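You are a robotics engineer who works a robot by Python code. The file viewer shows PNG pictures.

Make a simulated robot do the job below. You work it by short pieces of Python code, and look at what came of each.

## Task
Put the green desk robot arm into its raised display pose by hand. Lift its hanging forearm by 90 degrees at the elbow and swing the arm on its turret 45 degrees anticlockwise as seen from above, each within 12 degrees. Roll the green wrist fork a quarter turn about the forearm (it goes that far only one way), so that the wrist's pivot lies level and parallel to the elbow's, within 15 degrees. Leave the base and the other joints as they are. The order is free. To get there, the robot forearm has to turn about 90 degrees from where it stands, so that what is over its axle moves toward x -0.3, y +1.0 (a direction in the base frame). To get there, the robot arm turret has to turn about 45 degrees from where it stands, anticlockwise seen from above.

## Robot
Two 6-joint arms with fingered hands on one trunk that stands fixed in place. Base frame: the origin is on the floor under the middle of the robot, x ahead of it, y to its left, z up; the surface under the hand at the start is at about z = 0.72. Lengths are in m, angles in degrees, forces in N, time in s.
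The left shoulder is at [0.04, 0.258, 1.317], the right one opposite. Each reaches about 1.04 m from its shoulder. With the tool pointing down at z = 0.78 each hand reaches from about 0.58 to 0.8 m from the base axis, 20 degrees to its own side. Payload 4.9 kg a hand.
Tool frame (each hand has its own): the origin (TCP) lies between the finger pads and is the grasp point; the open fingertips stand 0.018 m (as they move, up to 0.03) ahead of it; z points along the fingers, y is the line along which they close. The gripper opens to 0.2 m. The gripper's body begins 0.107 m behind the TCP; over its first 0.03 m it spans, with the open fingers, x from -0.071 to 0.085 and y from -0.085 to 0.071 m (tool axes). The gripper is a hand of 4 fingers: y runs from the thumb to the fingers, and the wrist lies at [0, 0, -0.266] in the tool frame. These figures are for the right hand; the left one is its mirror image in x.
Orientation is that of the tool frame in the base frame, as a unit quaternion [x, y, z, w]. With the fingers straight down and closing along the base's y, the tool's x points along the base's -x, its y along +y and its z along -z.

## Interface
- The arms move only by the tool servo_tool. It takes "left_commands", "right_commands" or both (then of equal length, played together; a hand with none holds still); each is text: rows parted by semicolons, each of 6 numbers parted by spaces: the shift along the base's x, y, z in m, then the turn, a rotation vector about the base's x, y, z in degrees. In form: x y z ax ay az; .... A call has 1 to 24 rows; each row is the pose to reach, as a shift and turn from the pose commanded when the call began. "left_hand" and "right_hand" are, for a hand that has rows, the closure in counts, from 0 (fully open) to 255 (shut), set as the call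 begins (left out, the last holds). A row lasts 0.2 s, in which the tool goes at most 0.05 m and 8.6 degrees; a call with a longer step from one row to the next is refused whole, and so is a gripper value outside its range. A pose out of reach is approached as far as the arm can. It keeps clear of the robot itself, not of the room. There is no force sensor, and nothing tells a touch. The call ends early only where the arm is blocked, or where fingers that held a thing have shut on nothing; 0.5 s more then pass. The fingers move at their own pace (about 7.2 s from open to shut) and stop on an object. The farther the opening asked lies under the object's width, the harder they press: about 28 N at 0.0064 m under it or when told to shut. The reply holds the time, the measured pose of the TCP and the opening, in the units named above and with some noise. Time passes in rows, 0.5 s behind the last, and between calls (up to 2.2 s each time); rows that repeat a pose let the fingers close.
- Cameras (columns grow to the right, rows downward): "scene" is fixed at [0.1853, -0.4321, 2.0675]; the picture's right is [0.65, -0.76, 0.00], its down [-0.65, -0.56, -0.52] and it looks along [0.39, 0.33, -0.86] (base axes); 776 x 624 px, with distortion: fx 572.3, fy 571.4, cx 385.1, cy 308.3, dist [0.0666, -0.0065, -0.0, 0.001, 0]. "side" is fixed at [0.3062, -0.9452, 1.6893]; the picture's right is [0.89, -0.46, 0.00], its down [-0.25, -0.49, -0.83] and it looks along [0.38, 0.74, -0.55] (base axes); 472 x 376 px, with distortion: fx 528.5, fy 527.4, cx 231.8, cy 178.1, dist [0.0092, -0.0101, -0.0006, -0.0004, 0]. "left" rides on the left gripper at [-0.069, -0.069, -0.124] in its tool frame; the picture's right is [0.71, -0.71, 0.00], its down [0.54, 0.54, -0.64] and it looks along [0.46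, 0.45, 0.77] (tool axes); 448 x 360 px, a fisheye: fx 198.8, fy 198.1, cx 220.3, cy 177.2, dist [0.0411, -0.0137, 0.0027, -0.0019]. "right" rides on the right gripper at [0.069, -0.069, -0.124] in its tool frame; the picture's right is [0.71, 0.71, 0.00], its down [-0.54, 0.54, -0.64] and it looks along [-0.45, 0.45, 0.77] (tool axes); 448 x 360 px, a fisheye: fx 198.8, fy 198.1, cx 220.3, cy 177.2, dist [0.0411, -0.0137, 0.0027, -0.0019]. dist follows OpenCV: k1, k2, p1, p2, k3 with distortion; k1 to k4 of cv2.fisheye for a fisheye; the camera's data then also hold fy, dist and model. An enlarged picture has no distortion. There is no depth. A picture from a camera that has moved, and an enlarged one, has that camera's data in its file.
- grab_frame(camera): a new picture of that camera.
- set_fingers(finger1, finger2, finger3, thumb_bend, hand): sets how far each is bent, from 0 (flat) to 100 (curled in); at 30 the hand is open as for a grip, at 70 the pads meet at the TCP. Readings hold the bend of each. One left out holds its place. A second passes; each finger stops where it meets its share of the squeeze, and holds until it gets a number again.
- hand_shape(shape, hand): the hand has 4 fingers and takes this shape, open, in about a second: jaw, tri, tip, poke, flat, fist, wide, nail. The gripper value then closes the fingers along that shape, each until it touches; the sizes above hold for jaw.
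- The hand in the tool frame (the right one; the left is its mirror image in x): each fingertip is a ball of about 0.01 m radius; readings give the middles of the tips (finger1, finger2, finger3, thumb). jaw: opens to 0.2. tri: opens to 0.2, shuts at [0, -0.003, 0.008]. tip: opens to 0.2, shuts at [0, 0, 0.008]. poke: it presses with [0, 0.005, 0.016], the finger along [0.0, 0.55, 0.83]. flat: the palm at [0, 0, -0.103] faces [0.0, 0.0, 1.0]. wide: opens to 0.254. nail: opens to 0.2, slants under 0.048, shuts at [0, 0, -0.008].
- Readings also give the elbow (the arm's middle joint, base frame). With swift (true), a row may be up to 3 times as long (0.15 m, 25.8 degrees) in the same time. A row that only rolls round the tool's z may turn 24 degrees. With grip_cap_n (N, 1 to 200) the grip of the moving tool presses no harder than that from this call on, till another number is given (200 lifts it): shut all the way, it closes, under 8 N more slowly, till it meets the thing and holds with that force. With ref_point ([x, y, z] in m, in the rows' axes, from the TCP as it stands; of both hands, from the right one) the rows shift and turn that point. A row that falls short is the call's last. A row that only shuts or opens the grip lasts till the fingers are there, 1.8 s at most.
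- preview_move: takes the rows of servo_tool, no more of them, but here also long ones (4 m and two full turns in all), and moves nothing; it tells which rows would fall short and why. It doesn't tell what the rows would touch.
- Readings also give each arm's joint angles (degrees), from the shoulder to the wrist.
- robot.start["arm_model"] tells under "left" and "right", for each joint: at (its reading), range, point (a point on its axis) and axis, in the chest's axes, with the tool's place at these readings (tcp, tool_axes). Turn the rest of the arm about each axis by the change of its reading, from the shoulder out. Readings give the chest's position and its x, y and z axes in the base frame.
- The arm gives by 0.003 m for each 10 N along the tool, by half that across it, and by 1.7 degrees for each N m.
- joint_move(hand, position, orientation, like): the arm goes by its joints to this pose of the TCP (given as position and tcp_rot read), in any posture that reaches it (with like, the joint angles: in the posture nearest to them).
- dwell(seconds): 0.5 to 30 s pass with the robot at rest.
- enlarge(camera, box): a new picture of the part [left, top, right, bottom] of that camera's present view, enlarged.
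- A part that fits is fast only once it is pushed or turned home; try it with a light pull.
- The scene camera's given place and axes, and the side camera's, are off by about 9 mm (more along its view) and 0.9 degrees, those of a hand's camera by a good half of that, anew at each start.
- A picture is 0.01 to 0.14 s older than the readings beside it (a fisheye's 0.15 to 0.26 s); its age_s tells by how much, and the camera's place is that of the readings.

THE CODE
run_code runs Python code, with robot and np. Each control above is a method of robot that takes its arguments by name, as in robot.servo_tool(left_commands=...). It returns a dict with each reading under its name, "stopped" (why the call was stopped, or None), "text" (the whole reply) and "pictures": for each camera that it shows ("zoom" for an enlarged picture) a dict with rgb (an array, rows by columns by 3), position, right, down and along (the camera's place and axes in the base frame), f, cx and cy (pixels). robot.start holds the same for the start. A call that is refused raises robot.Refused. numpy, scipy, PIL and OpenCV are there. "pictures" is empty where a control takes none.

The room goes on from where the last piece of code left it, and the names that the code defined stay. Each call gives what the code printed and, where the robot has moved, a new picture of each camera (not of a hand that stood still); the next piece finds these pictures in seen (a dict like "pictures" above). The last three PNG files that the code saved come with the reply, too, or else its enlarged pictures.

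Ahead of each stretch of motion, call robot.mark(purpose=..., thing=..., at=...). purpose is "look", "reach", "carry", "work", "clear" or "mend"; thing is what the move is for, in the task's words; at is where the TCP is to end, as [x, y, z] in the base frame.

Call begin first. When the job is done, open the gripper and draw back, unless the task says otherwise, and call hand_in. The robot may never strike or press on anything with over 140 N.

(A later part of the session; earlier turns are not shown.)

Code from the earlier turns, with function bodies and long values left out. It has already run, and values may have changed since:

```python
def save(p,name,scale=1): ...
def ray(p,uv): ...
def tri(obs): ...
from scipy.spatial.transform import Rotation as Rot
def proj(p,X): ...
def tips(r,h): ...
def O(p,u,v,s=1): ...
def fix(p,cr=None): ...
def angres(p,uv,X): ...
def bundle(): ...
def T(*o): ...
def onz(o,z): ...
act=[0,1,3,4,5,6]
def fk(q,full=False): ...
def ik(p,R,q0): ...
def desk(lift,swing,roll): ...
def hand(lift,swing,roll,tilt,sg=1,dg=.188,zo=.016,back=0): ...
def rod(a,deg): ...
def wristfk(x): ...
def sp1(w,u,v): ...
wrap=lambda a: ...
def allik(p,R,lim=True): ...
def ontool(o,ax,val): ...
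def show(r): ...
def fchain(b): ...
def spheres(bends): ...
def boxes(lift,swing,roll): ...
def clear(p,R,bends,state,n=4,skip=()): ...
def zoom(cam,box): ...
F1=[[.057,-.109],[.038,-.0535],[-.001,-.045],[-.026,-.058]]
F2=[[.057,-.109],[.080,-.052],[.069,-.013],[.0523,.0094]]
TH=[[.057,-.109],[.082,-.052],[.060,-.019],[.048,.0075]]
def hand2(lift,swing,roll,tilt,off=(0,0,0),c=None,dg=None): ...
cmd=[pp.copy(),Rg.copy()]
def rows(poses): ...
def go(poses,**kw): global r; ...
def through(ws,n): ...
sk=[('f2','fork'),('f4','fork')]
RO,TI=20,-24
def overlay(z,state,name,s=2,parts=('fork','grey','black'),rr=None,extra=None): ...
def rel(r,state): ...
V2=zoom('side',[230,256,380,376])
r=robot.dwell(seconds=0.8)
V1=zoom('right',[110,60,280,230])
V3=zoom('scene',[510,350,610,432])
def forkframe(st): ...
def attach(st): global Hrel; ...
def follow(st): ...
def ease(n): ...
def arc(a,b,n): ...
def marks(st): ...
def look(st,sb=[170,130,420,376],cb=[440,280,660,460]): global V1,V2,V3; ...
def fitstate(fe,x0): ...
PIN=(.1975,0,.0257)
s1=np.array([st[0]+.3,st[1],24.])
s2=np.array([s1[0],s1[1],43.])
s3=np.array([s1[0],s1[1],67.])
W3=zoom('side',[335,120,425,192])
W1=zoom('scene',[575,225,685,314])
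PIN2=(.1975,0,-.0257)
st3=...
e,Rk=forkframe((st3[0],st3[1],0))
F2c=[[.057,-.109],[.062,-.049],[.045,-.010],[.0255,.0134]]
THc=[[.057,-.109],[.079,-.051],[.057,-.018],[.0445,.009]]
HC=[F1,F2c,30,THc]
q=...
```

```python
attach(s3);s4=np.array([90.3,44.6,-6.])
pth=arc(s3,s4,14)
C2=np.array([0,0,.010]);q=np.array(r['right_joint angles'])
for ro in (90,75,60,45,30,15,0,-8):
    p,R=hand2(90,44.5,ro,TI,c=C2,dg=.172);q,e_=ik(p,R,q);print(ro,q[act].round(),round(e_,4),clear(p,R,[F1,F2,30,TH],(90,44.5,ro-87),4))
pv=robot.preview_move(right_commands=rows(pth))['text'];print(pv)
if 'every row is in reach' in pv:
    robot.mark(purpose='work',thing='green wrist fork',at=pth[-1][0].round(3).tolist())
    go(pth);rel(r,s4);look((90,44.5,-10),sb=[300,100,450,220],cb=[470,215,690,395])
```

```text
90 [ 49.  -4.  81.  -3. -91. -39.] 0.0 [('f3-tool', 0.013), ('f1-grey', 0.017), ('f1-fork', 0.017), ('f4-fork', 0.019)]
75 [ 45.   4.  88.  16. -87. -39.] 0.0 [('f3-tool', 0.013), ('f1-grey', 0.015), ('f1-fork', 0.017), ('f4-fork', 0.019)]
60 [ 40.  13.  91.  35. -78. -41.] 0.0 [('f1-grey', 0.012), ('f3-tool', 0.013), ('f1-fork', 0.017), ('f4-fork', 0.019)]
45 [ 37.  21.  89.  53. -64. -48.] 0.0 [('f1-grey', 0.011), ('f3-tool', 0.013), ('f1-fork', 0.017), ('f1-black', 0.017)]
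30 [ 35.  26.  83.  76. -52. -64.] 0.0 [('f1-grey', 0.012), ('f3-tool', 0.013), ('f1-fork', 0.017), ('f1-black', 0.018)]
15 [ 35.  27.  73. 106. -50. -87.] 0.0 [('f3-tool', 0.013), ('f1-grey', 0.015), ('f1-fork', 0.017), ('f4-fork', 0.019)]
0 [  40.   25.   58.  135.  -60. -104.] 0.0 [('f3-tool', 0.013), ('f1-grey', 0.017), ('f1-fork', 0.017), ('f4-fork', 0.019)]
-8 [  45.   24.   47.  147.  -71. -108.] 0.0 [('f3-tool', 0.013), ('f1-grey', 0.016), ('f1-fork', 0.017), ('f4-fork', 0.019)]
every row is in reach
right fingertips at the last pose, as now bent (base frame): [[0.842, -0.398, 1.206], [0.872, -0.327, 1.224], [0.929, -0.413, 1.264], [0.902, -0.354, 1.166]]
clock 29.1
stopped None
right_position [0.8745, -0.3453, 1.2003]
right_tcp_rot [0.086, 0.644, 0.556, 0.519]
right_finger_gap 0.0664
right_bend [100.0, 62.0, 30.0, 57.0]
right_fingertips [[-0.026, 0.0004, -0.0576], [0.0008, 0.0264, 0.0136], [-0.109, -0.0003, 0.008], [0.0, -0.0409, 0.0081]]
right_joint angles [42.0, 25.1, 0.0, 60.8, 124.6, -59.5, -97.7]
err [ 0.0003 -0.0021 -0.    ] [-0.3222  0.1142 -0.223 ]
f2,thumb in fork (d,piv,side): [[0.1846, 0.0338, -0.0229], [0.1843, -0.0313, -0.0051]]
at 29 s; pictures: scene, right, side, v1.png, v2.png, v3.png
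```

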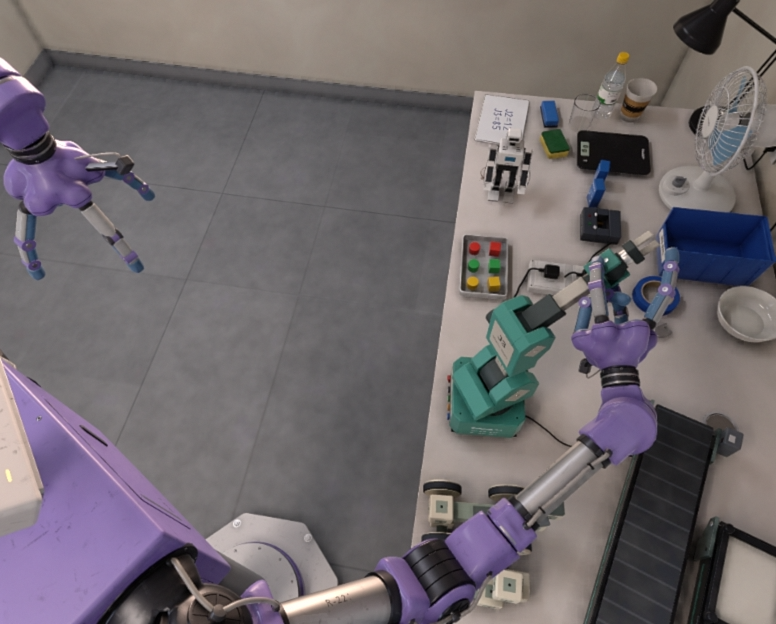

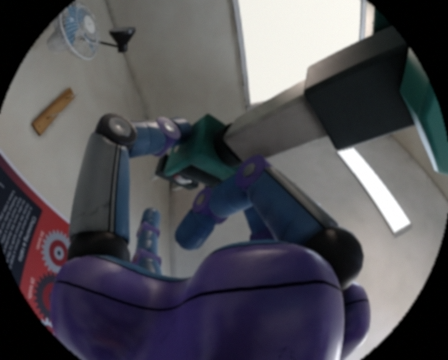

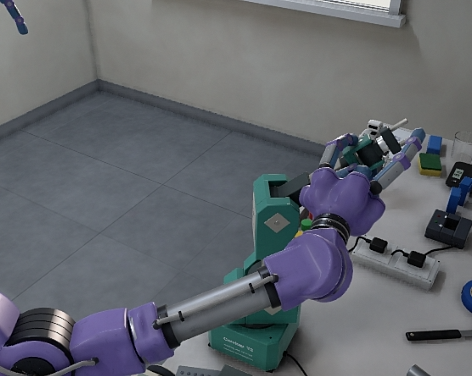

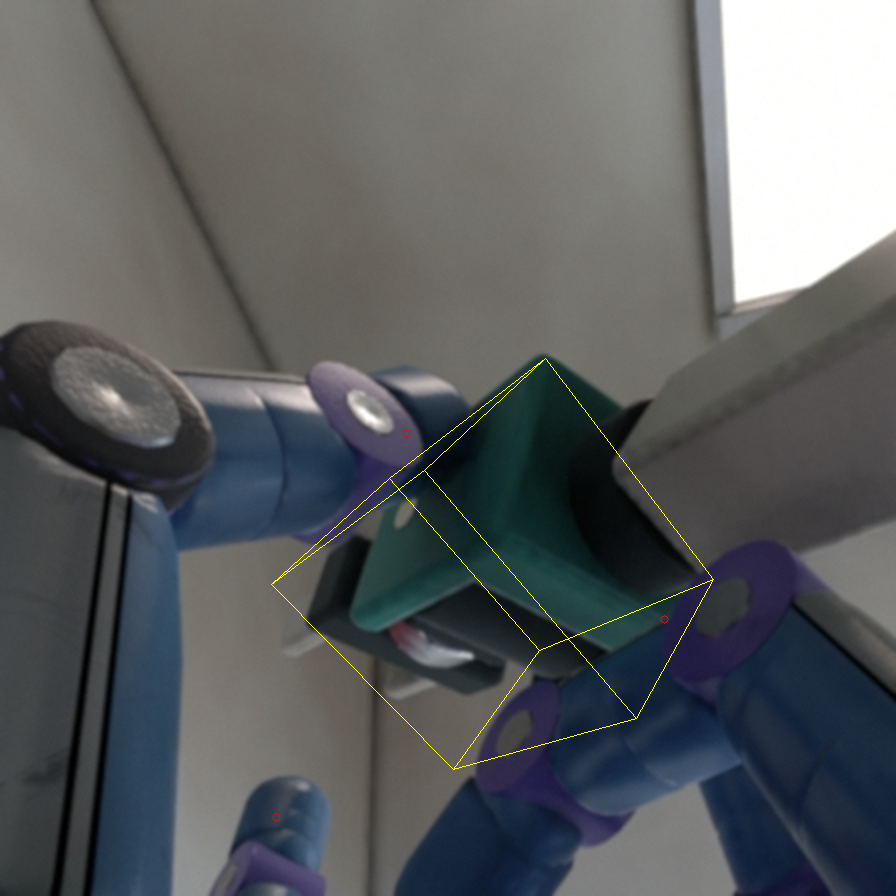

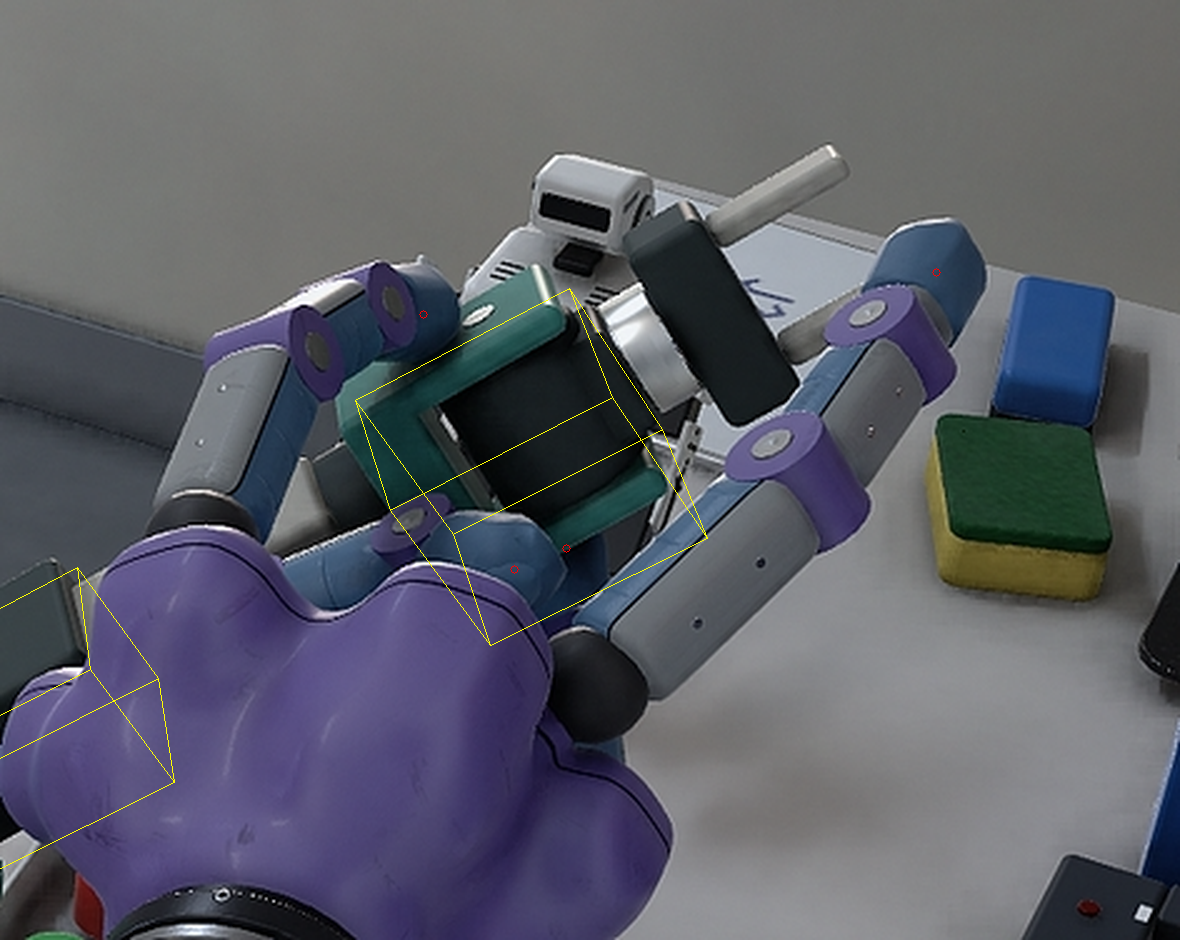

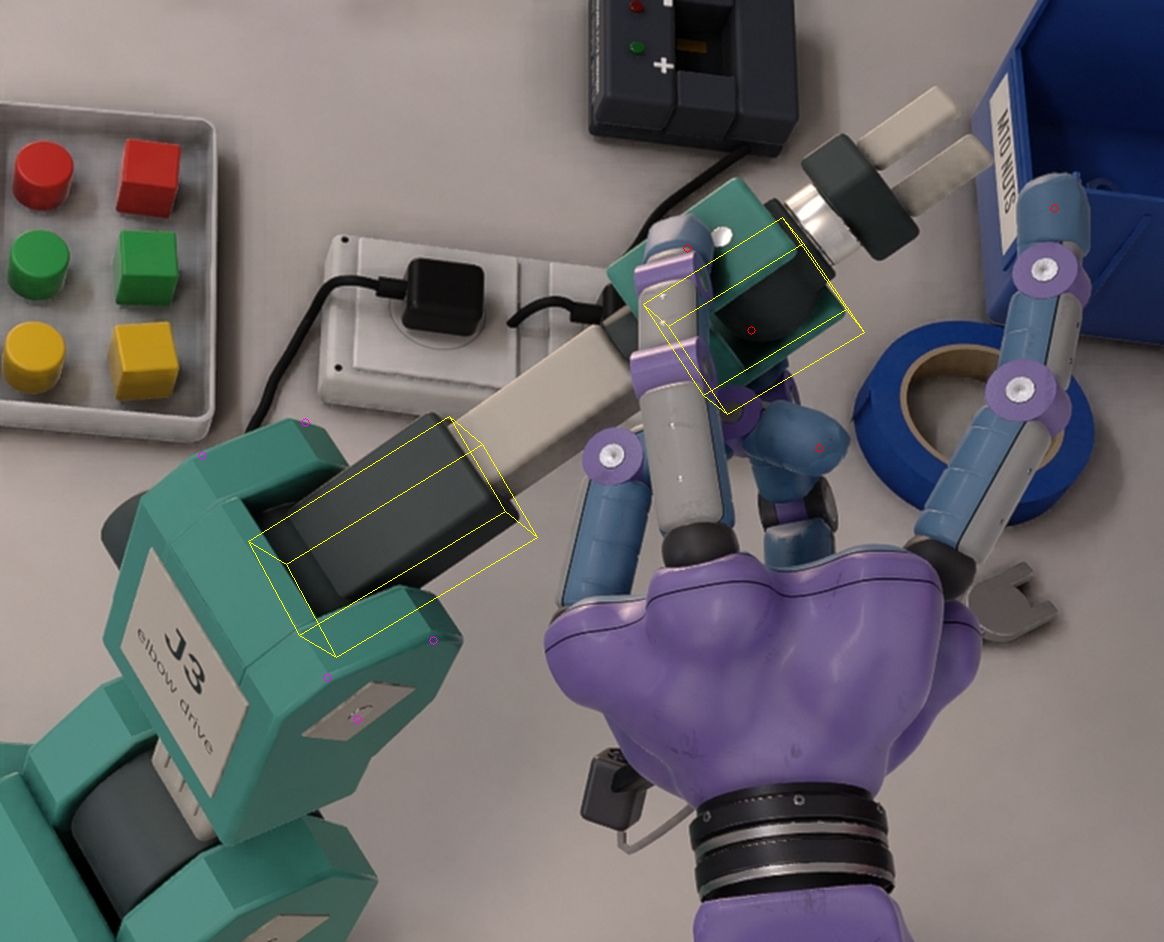

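```python
W3=zoom('side',[330,110,420,182]);save(W3,'w3.png',2.5)
W1=zoom('scene',[570,222,680,311]);save(W1,'w1.png',1.5)
TP=(.283,0,.0155);TM=(.283,0,-.0165)
st4=fitstate([(PIN,O(V2,479,316,2.5)),(TP,O(V2,838,158,2.5)),(PIN,O(V3,722,237,1.5)),(TP,O(V3,948,102,1.5)),(TM,O(V3,985,147,1.5)),((.214,.018,.0245),O(V3,737,176,1.5)),((.214,.018,.0245),O(V2,536,264,2.5)),((.214,-.018,.0245),O(V2,560,303,2.5)),((.214,-.018,-.0245),O(V2,669,493,2.5)),((.214,-.018,-.0245),O(V3,846,314,1.5)),(PIN2,O(V1,405,513,2)),((.163,-.018,-.0245),O(V1,497,538,2)),((.163,.018,-.0245),O(V1,545,355,2))],[90,48,17])
rel(r,st4);overlay(V1,st4,'v1.png',2,rr=r,parts=('fork',))
q=np.array(r['right_joint angles'])
for sw in (45,43):
  for ti in (-24,-29):
    for ro in (-5,-10,-15,-20,-25):
        p,R=hand2(90,sw,ro,ti,c=C2,dg=.172);qq,e_=ik(p,R,q);print(sw,ti,ro,qq[act].round(),round(e_,4))
for ti in (-24,-28):
  for ro in range(105,-20,-15):
    p,R=hand2(90,45,ro,ti,c=C2,dg=.172);print(ti,ro,clear(p,R,[F1,F2,30,TH],(90,45,ro-85),5,sk))
```

```text
state [91.6 48.1 15.9] rms 0.0025
f2,thumb in fork (d,piv,side): [[0.1861, 0.0326, -0.0004], [0.1836, -0.0347, -0.0058]]
45 -24 -5 [  43.   24.   51.  143.  -67. -107.] 0.0
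45 -24 -10 [  47.   23.   42.  150.  -75. -108.] 0.0
45 -24 -15 [  52.   22.   31.  156.  -84. -110.] 0.0
45 -24 -20 [  63.   21.   10.  163.  -98. -111.] 0.0032
45 -24 -25 [  60.   20.   15.  164.  -96. -108.] 0.0203
45 -29 -5 [  39.   24.   56.  144.  -60. -111.] 0.0
45 -29 -10 [  42.   22.   49.  151.  -67. -112.] 0.0
45 -29 -15 [  46.   21.   40.  158.  -75. -113.] 0.0
45 -29 -20 [  52.   20.   28.  164.  -85. -113.] 0.0001
45 -29 -25 [  52.   20.   29.  164.  -85. -110.] 0.0212
43 -24 -5 [  41.   25.   54.  142.  -64. -107.] 0.0
43 -24 -10 [  44.   24.   47.  149.  -71. -109.] 0.0
43 -24 -15 [  49.   23.   37.  156.  -79. -111.] 0.0
43 -24 -20 [  56.   21.   22.  162.  -91. -111.] 0.0
43 -24 -25 [  57.   21.   20.  164.  -93. -109.] 0.0171
43 -29 -5 [  37.   24.   59.  143.  -56. -112.] 0.0
43 -29 -10 [  40.   23.   52.  151.  -63. -114.] 0.0
43 -29 -15 [  44.   22.   44.  157.  -71. -114.] 0.0
43 -29 -20 [  49.   21.   34.  164.  -80. -114.] 0.0
43 -29 -25 [  49.   20.   33.  164.  -82. -111.] 0.02
-24 105 [('f3-tool', 0.013), ('f1-grey', 0.015), ('f1-fork', 0.017), ('f1-black', 0.022), ('f4-grey', 0.023)]
-24 90 [('f3-tool', 0.013), ('f1-grey', 0.017), ('f1-fork', 0.017), ('f1-black', 0.023), ('f4-grey', 0.025)]
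-24 75 [('f3-tool', 0.013), ('f1-grey', 0.015), ('f1-fork', 0.017), ('f1-black', 0.022), ('f4-grey', 0.024)]
-24 60 [('f1-grey', 0.012), ('f3-tool', 0.013), ('f1-fork', 0.017), ('f1-black', 0.019), ('f4-grey', 0.021)]
-24 45 [('f1-grey', 0.011), ('f3-tool', 0.013), ('f1-fork', 0.017), ('f1-black', 0.017), ('f4-grey', 0.02)]
-24 30 [('f1-grey', 0.012), ('f3-tool', 0.013), ('f1-fork', 0.017), ('f1-black', 0.018), ('f4-grey', 0.021)]
-24 15 [('f3-tool', 0.013), ('f1-grey', 0.015), ('f1-fork', 0.017), ('f1-black', 0.021), ('f4-grey', 0.023)]
-24 0 [('f3-tool', 0.013), ('f1-grey', 0.017), ('f1-fork', 0.017), ('f1-black', 0.022), ('f4-grey', 0.025)]
-24 -15 [('f3-tool', 0.013), ('f1-grey', 0.015), ('f1-fork', 0.017), ('f1-black', 0.021), ('f4-grey', 0.024)]
-28 105 [('f1-grey', 0.011), ('f1-black', 0.017), ('f1-fork', 0.017), ('f3-tool', 0.02), ('f4-grey', 0.023)]
-28 90 [('f1-grey', 0.012), ('f1-fork', 0.017), ('f1-black', 0.018), ('f3-tool', 0.02), ('f4-grey', 0.025)]
-28 75 [('f1-grey', 0.011), ('f1-black', 0.017), ('f1-fork', 0.017), ('f3-tool', 0.02), ('f4-grey', 0.024)]
-28 60 [('f1-grey', 0.008), ('f1-black', 0.014), ('f1-fork', 0.017), ('f3-tool', 0.02), ('f4-grey', 0.021)]
-28 45 [('f1-grey', 0.007), ('f1-black', 0.011), ('f1-fork', 0.017), ('f3-tool', 0.02), ('f4-grey', 0.02)]
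-28 30 [('f1-grey', 0.008), ('f1-black', 0.013), ('f1-fork', 0.017), ('base1-house4', 0.019), ('f3-tool', 0.02)]
-28 15 [('f1-grey', 0.011), ('f1-black', 0.016), ('f1-fork', 0.017), ('base1-house4', 0.018), ('base1-house2', 0.019)]
-28 0 [('f1-grey', 0.012), ('f1-black', 0.017), ('f1-fork', 0.017), ('base1-house1', 0.018), ('base1-house4', 0.019)]
-28 -15 [('f1-grey', 0.011), ('f1-black', 0.016), ('f1-fork', 0.017), ('f3-tool', 0.02), ('base1-house4', 0.02)]
at 29 s; pictures: w3.png, w1.png, v1.png
```

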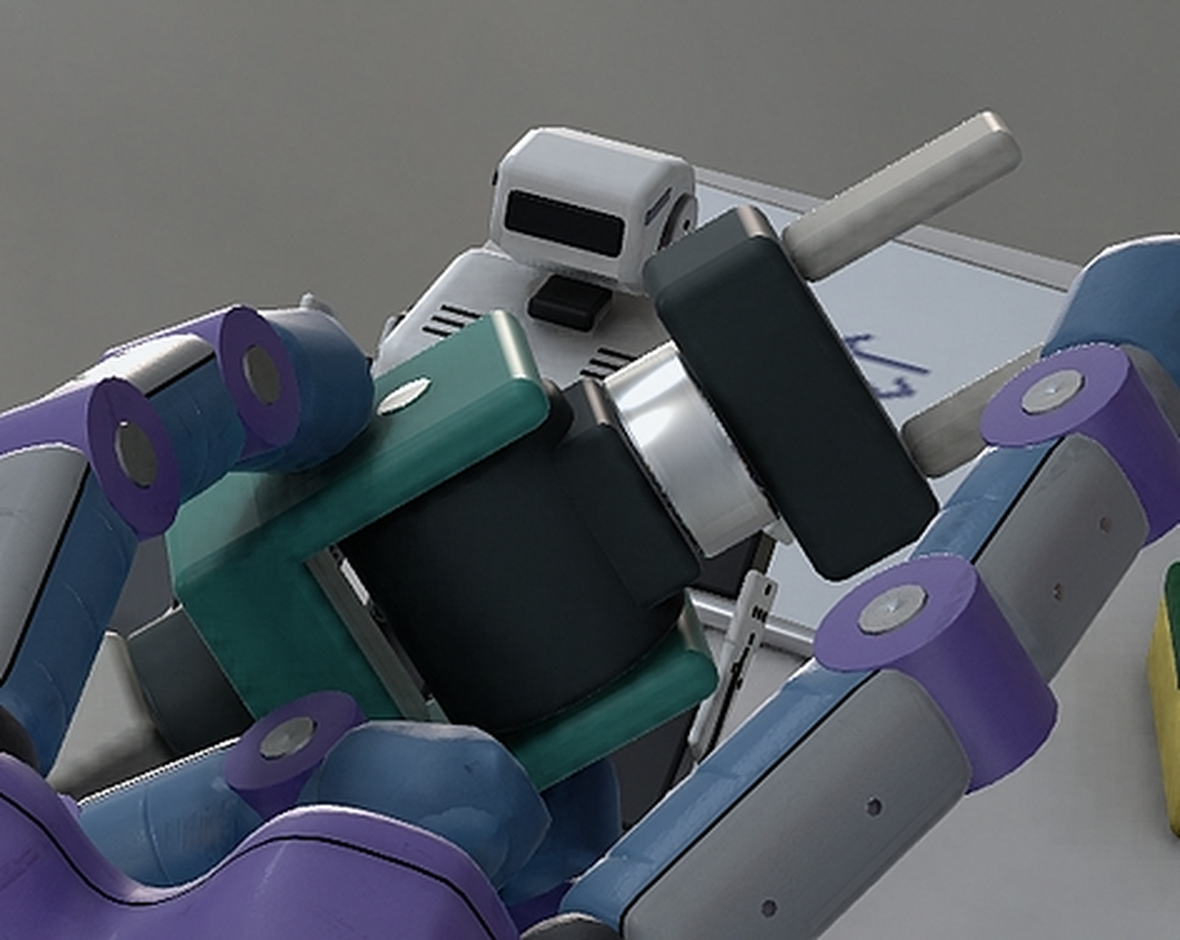

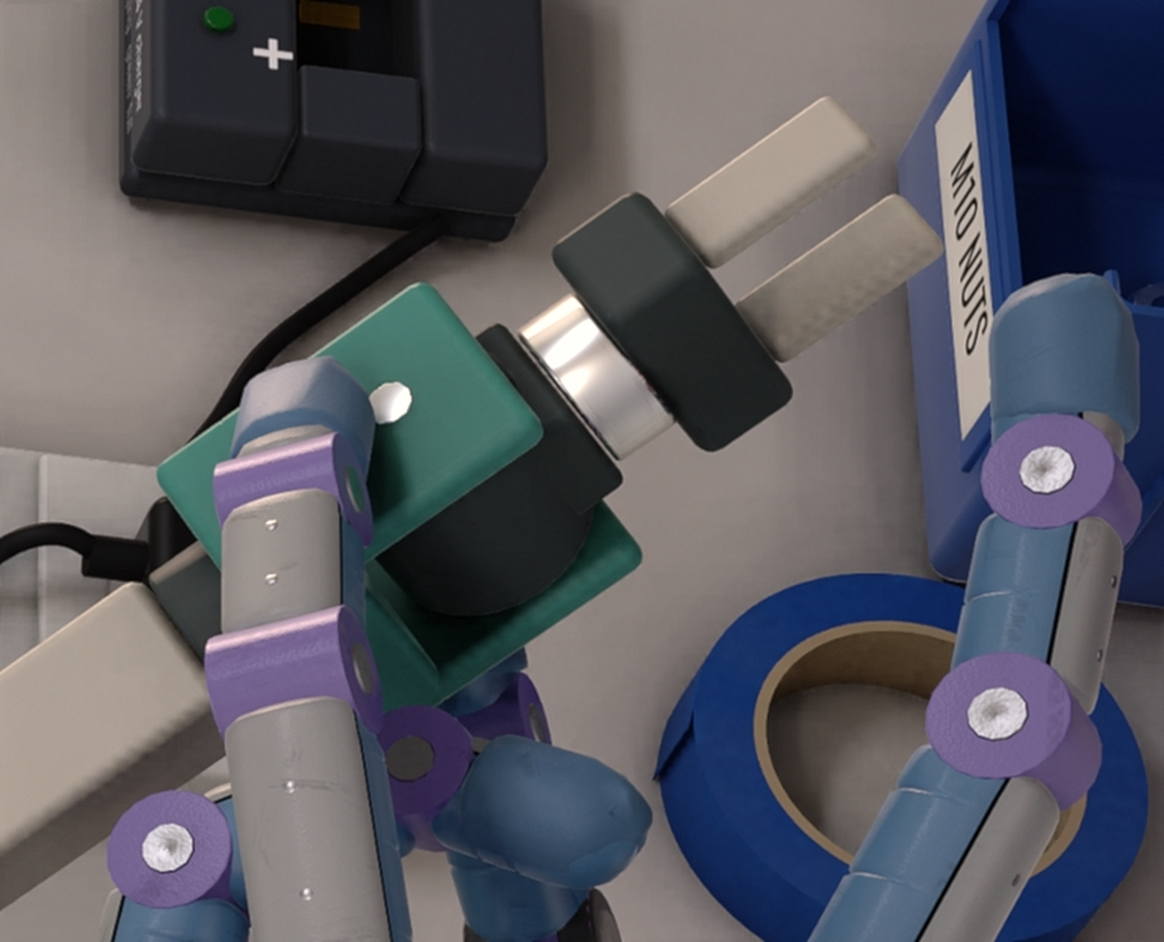

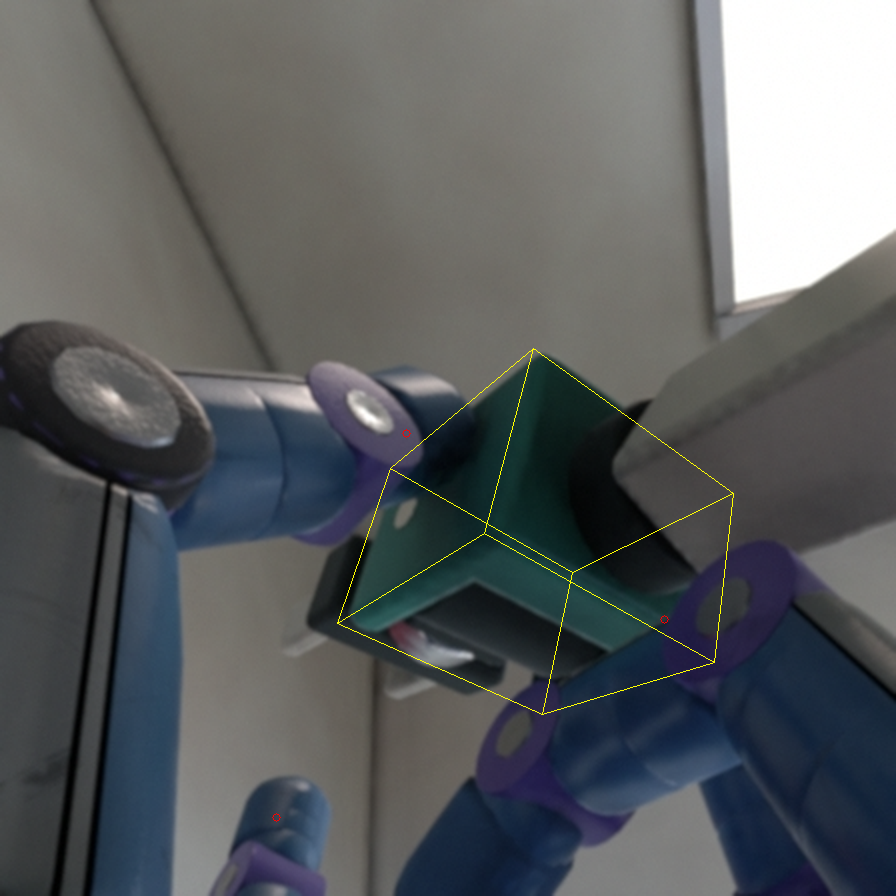

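```python
L_,S_=91.4,48.0;DG2=.1715;TI2=-25
tgt=hand2(L_,S_,101,TI2,c=C2,dg=DG2)
p0,R0_=hand2(L_,S_,6,TI2,c=C2,dg=DG2)
dp=cmd[0]-p0;dR=Rot.from_matrix(R0_.T@cmd[1]).as_rotvec();print(dp,np.degrees(dR))
pth=[]
for u in ease(15):
    p,R=hand2(L_,S_,6+95*u,TI2,c=C2,dg=DG2);w=max(0,1-u/.25);w2_=max(0,1-u/.5)
    pth.append((p+w*dp,R@Rot.from_rotvec(w2_*dR).as_matrix()))
THo=[[.057,-.109],[.084,-.053],[.064,-.019],[.053,.009]]
mn=9
for p,R in pth:
    c=clear(p,R,[F1,F2,30,THo],(L_,S_,16),3);mn=min(mn,c[0][1]);print(c)
pv=robot.preview_move(right_commands=rows(pth))['text'];print(pv)
if mn>.003 and 'every row is in reach' in pv:
    robot.mark(purpose='reach',thing='green wrist fork',at=tgt[0].round(3).tolist())
    r=robot.set_fingers(finger2=52,thumb_bend=52,hand='right');show(r)
    look((L_,S_,16),sb=[300,100,450,220],cb=[470,215,690,395])
```

```text
[0.0074 0.0015 0.0132] [0.5131 0.6045 0.4028]
[('f4-fork', 0.01), ('f1-grey', 0.011), ('f1-fork', 0.019)]
[('f1-grey', 0.012), ('f4-fork', 0.012), ('f1-fork', 0.02)]
[('f1-grey', 0.012), ('f4-fork', 0.014), ('f2-fork', 0.019)]
[('f1-grey', 0.011), ('f4-fork', 0.015), ('f2-fork', 0.016)]
[('f1-grey', 0.011), ('f2-fork', 0.014), ('f4-fork', 0.014)]
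[('f1-grey', 0.01), ('f2-fork', 0.012), ('f4-fork', 0.012)]
[('f1-grey', 0.01), ('f2-fork', 0.01), ('f4-fork', 0.011)]
[('f2-fork', 0.01), ('f1-grey', 0.011), ('f4-fork', 0.011)]
[('f2-fork', 0.012), ('f1-grey', 0.012), ('f1-fork', 0.012)]
[('f1-fork', 0.012), ('f3-tool', 0.012), ('f1-grey', 0.014)]
[('f3-tool', 0.012), ('f1-fork', 0.013), ('f1-grey', 0.015)]
[('f3-tool', 0.012), ('f1-fork', 0.015), ('f1-grey', 0.015)]
[('f3-tool', 0.013), ('f1-grey', 0.015), ('f1-fork', 0.016)]
[('f3-tool', 0.014), ('f1-grey', 0.015), ('f1-fork', 0.017)]
[('f3-tool', 0.014), ('f1-grey', 0.015), ('f1-fork', 0.017)]
every row is in reach
right fingertips at the last pose, as now bent (base frame): [[0.839, -0.305, 1.243], [0.89, -0.319, 1.182], [0.924, -0.354, 1.285], [0.851, -0.371, 1.196]]
clock 30.3
stopped None
right_position [0.8743, -0.3449, 1.2001]
right_tcp_rot [0.085, 0.642, 0.558, 0.518]
right_finger_gap 0.0741
right_bend [100.0, 55.0, 30.0, 52.0]
right_fingertips [[-0.026, 0.0004, -0.0576], [0.0002, 0.0477, 0.0104], [-0.109, -0.0003, 0.008], [0.0007, -0.0555, 0.0078]]
right_joint angles [42.0, 25.0, 0.0, 60.5, 125.1, -59.7, -97.9]
at 30 s; pictures: scene, right, side, v1.png, v2.png, v3.png
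```

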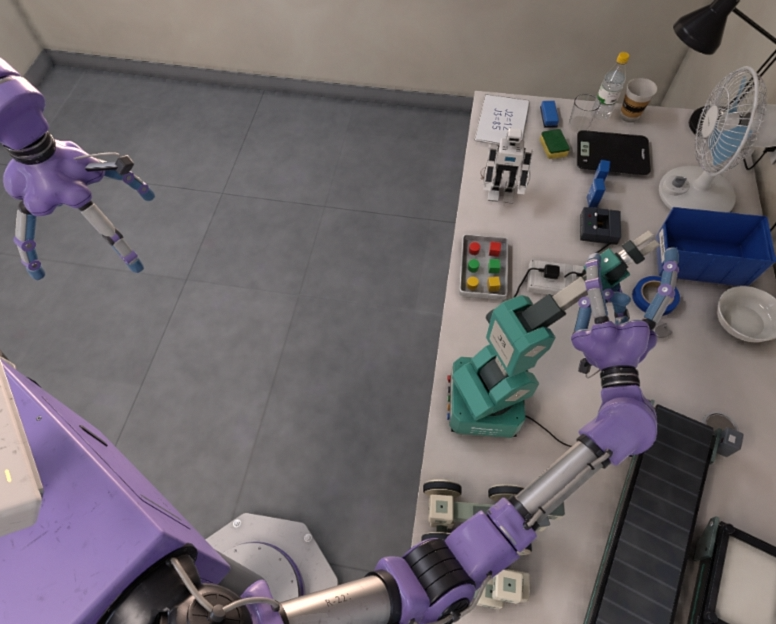

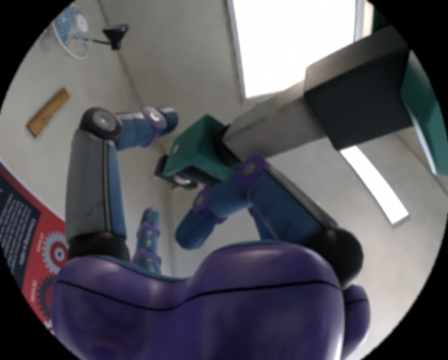

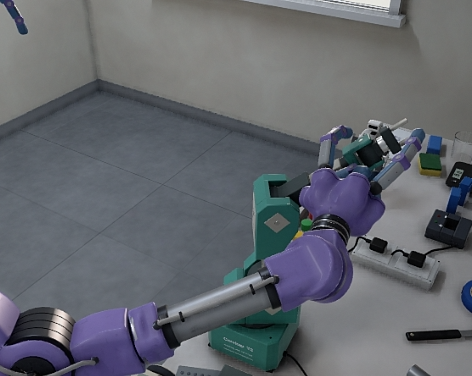

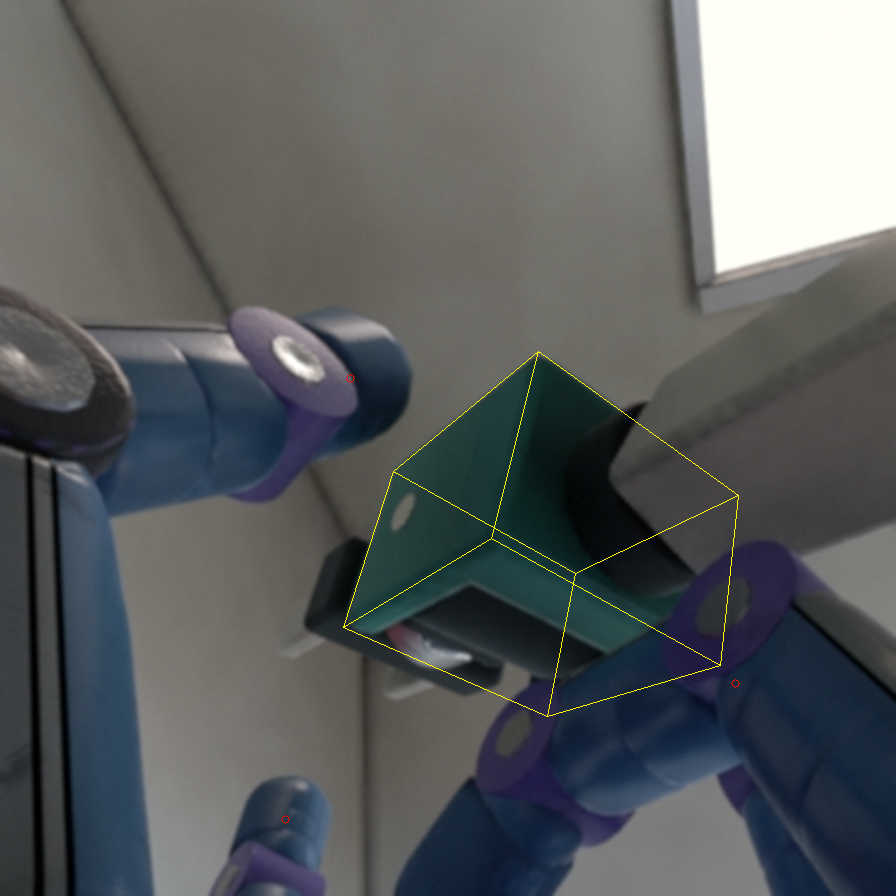

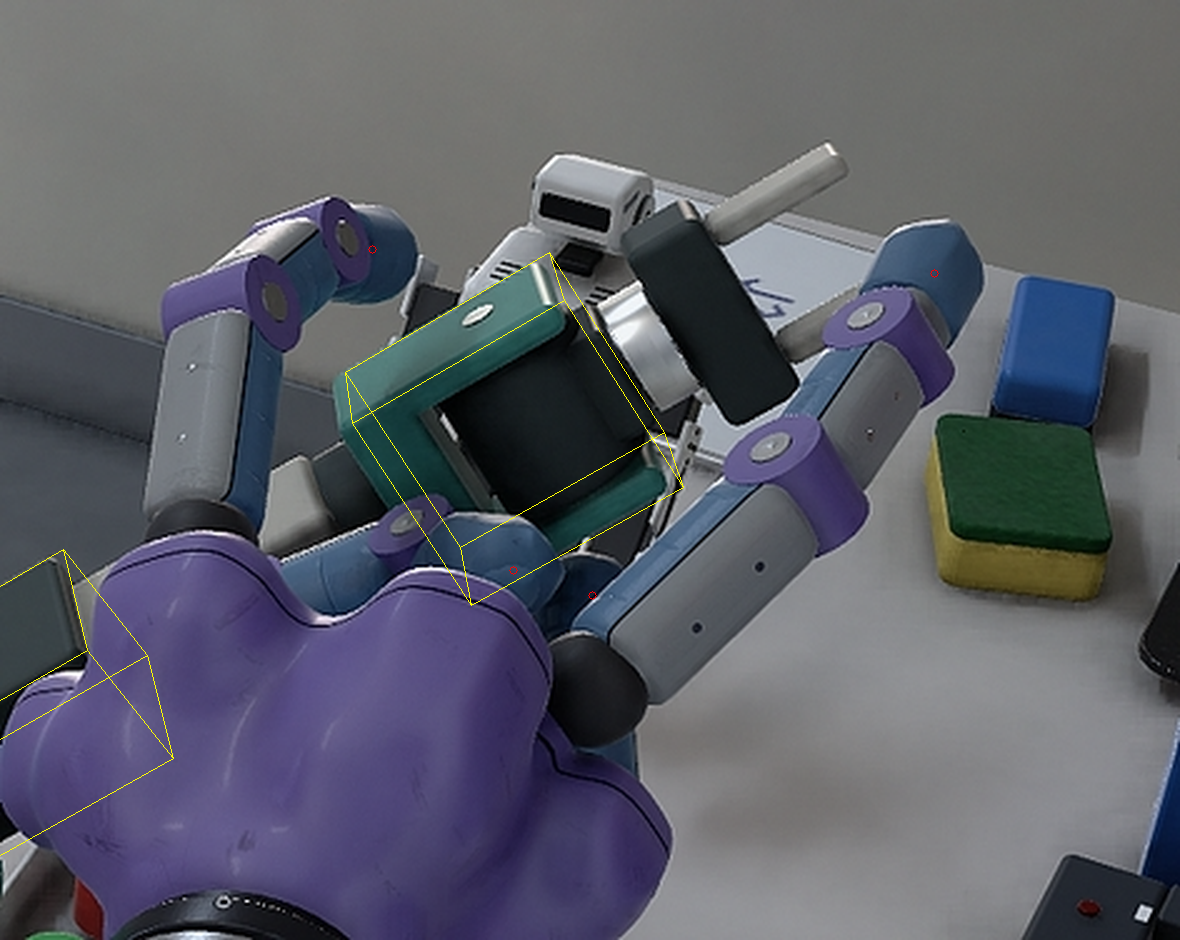

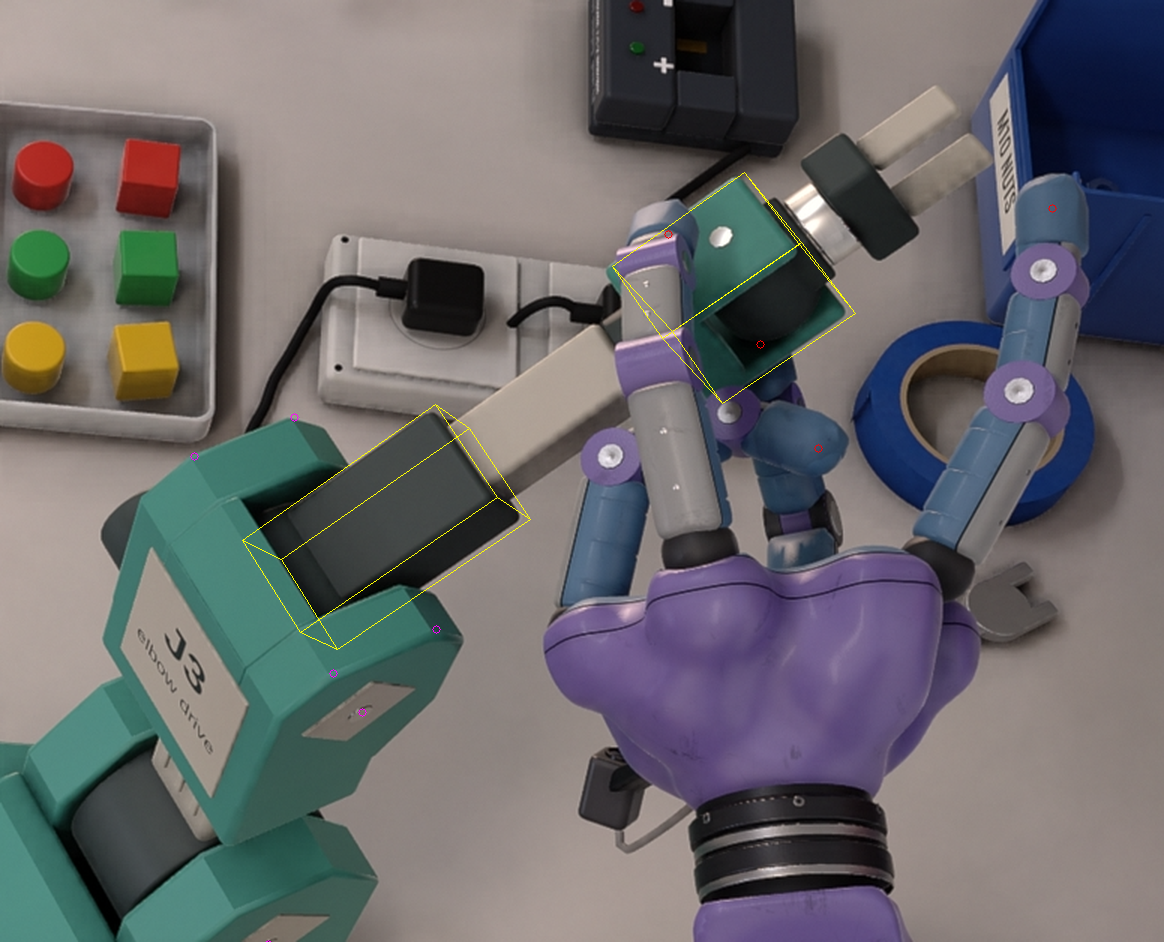

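```python
DG2=.1695
p0,R0_=hand2(L_,S_,6,TI2,c=C2,dg=DG2);dp=cmd[0]-p0
pth=[]
for u in ease(15):
    p,R=hand2(L_,S_,6+95*u,TI2,c=C2,dg=DG2);w=max(0,1-u/.25);w2_=max(0,1-u/.5)
    pth.append((p+w*dp,R@Rot.from_rotvec(w2_*dR).as_matrix()))
go(pth);rel(r,(L_,S_,16));look((L_,S_,16),sb=[280,90,440,218],cb=[470,200,690,380])
```

```text
clock 33.8
stopped None
right_position [0.8654, -0.3325, 1.1919]
right_tcp_rot [0.209, 0.829, -0.212, 0.473]
right_finger_gap 0.0741
right_bend [100.0, 52.0, 30.0, 52.0]
right_fingertips [[-0.026, 0.0004, -0.0576], [-0.0005, 0.0537, 0.008], [-0.109, -0.0003, 0.008], [0.0007, -0.0555, 0.0078]]
right_joint angles [49.8, -8.3, 0.0, 76.8, -17.2, -89.0, -41.2]
err [-0.0006 -0.0002 -0.0005] [-0.1144 -0.1448 -0.1257]
f2,thumb in fork (d,piv,side): [[0.1686, 0.0064, -0.0529], [0.1672, -0.0033, 0.0559]]
at 34 s; pictures: scene, right, side, v1.png, v2.png, v3.png
```

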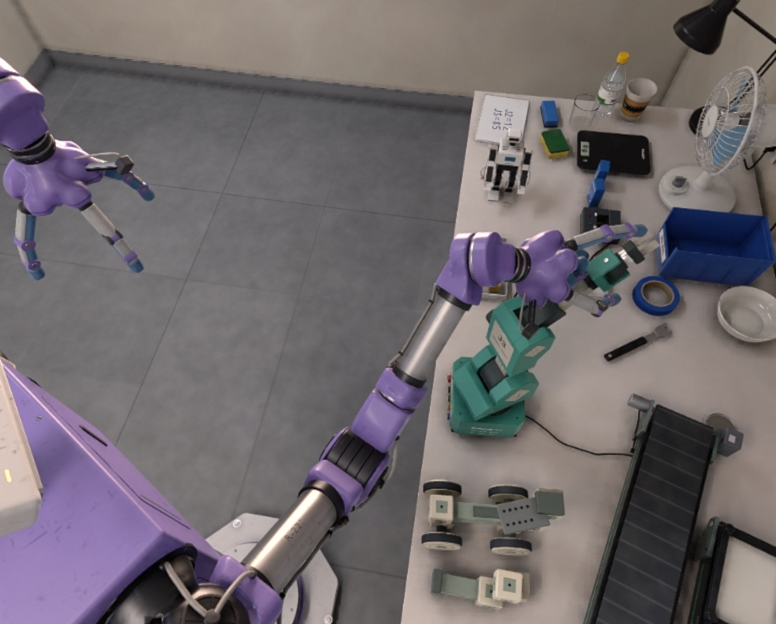

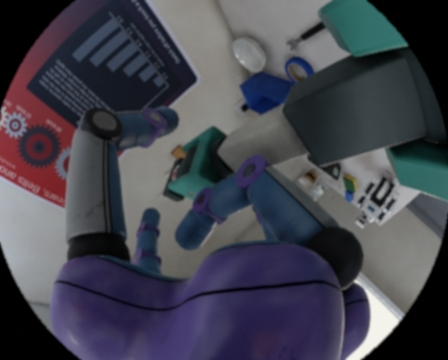

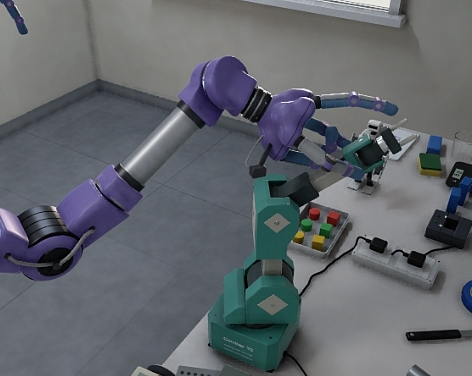

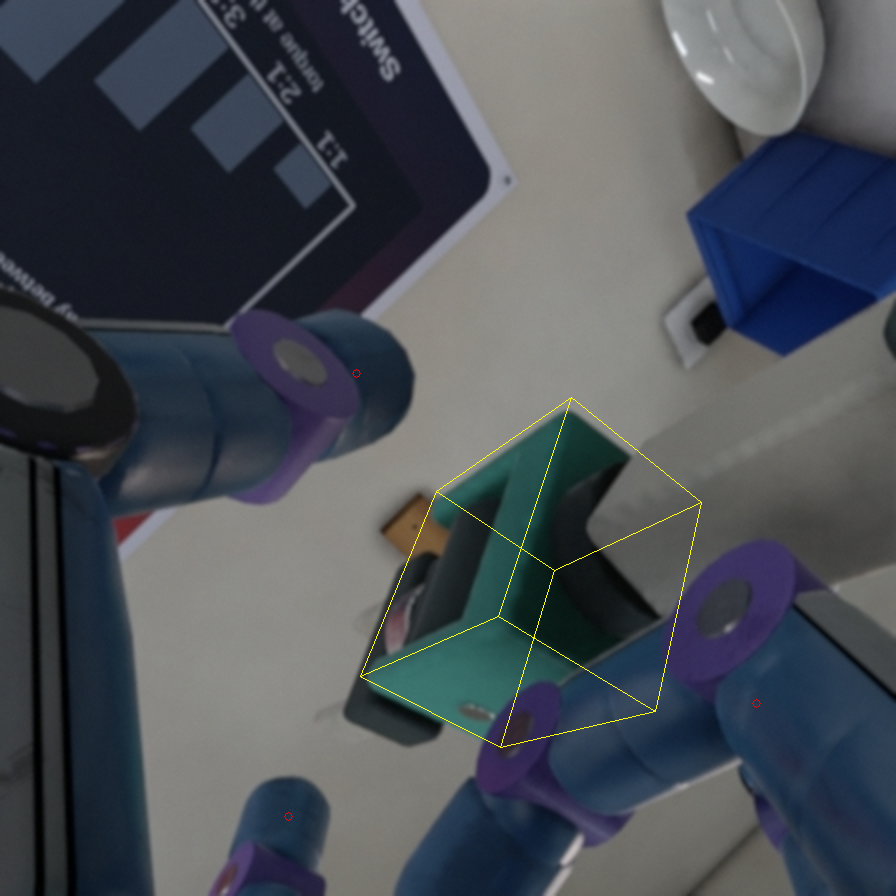

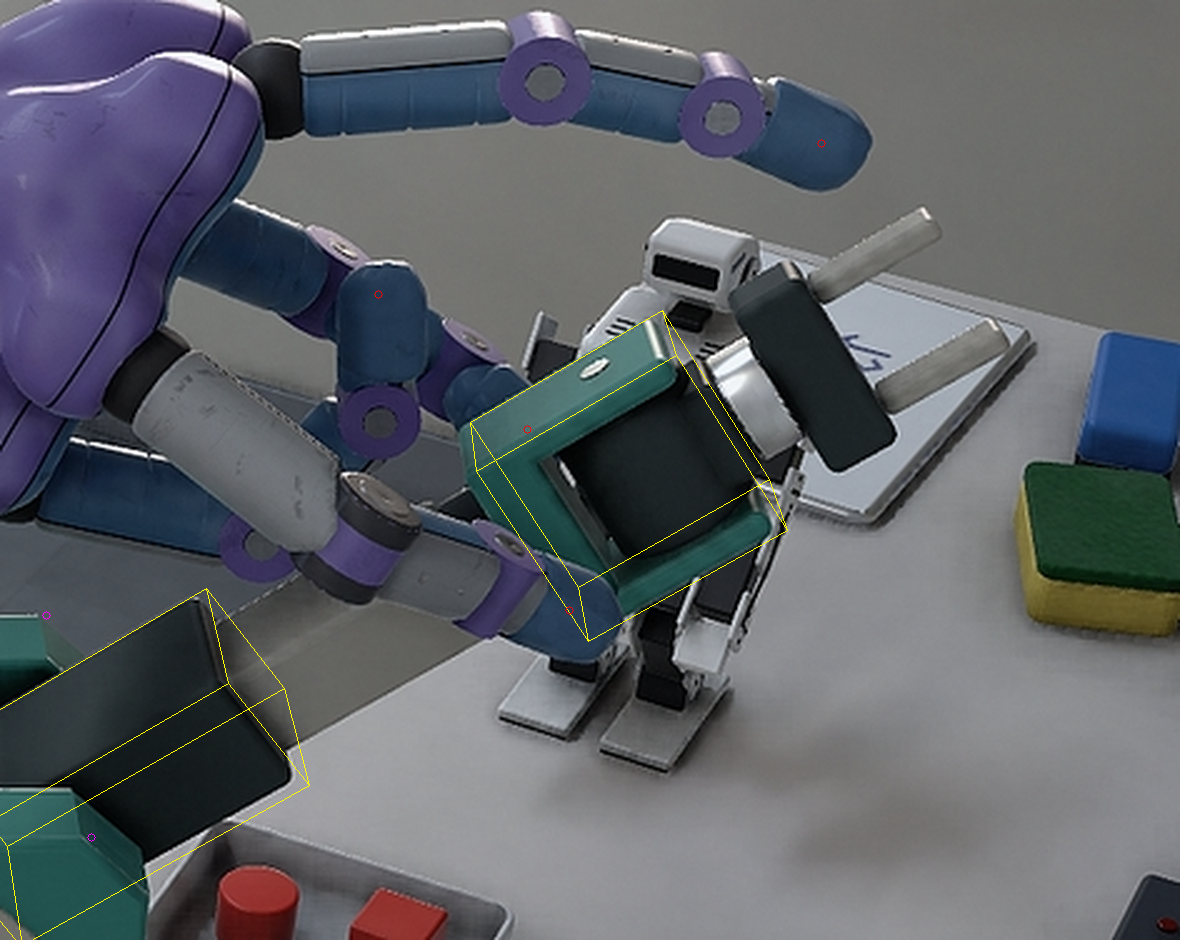

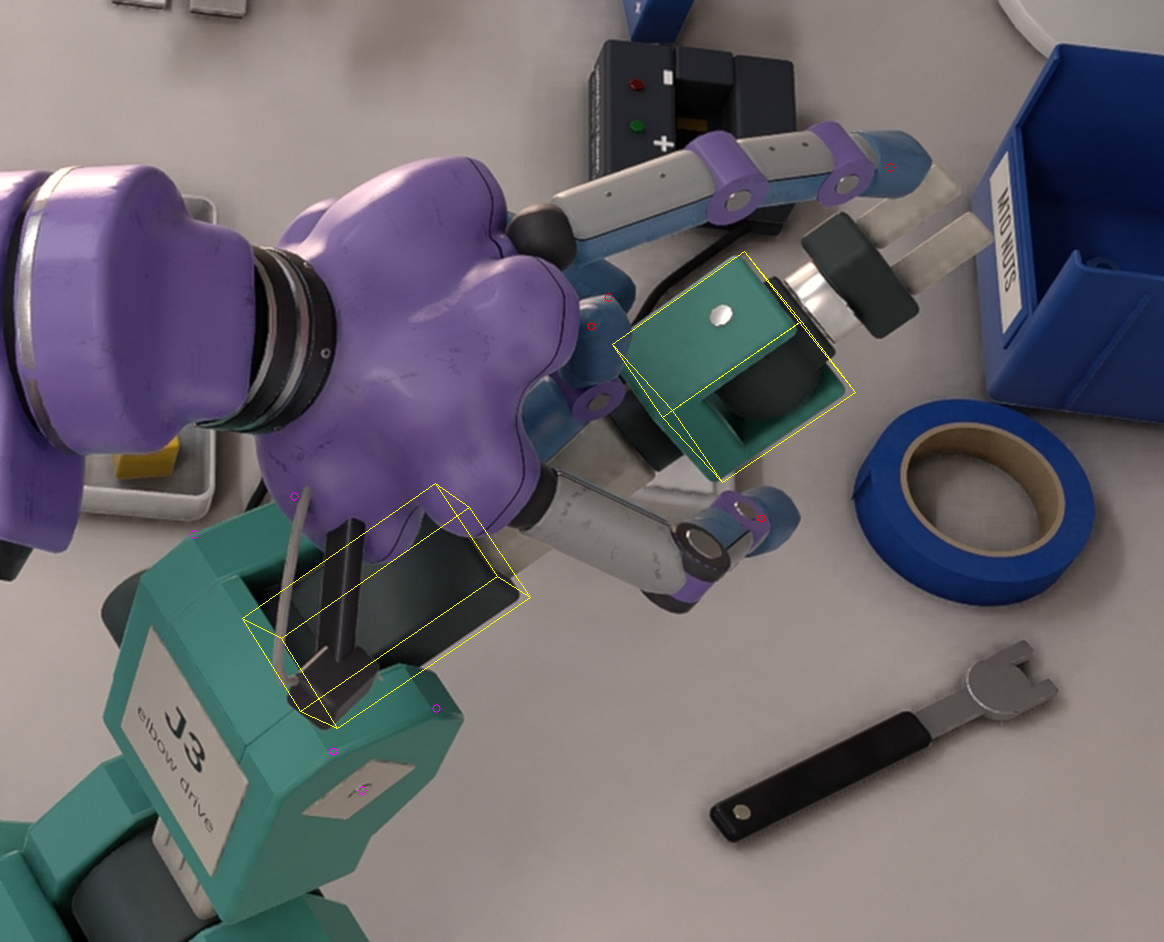

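```python
r=robot.set_fingers(finger2=69,thumb_bend=69,hand='right');show(r)
r=robot.dwell(seconds=0.8);show(r);rel(r,(L_,S_,16));look((L_,S_,16),sb=[310,110,420,198],cb=[550,220,680,326])
```

```text
clock 35.0
stopped None
right_position [0.8659, -0.3344, 1.1923]
right_tcp_rot [0.207, 0.83, -0.212, 0.473]
right_finger_gap 0.0614
right_bend [100.0, 58.0, 30.0, 69.0]
right_fingertips [[-0.026, 0.0004, -0.0576], [0.0003, 0.0359, 0.0127], [-0.109, -0.0003, 0.008], [0.0, -0.0207, 0.0111]]
right_joint angles [49.8, -8.1, 0.0, 76.8, -17.2, -88.9, -41.3]
clock 36.1
stopped None
right_position [0.8667, -0.3353, 1.1938]
right_tcp_rot [0.205, 0.83, -0.212, 0.473]
right_finger_gap 0.0516
right_bend [100.0, 53.0, 30.0, 67.0]
right_fingertips [[-0.026, 0.0004, -0.0576], [0.0033, 0.047, 0.0175], [-0.109, -0.0003, 0.008], [-0.0001, -0.006, 0.0024]]
right_joint angles [49.8, -7.9, 0.0, 77.0, -16.7, -88.9, -41.7]
f2,thumb in fork (d,piv,side): [[0.1719, -0.0048, -0.0453], [0.1688, 0.0057, 0.0089]]
at 36 s; pictures: scene, right, side, v1.png, v2.png, v3.png
```

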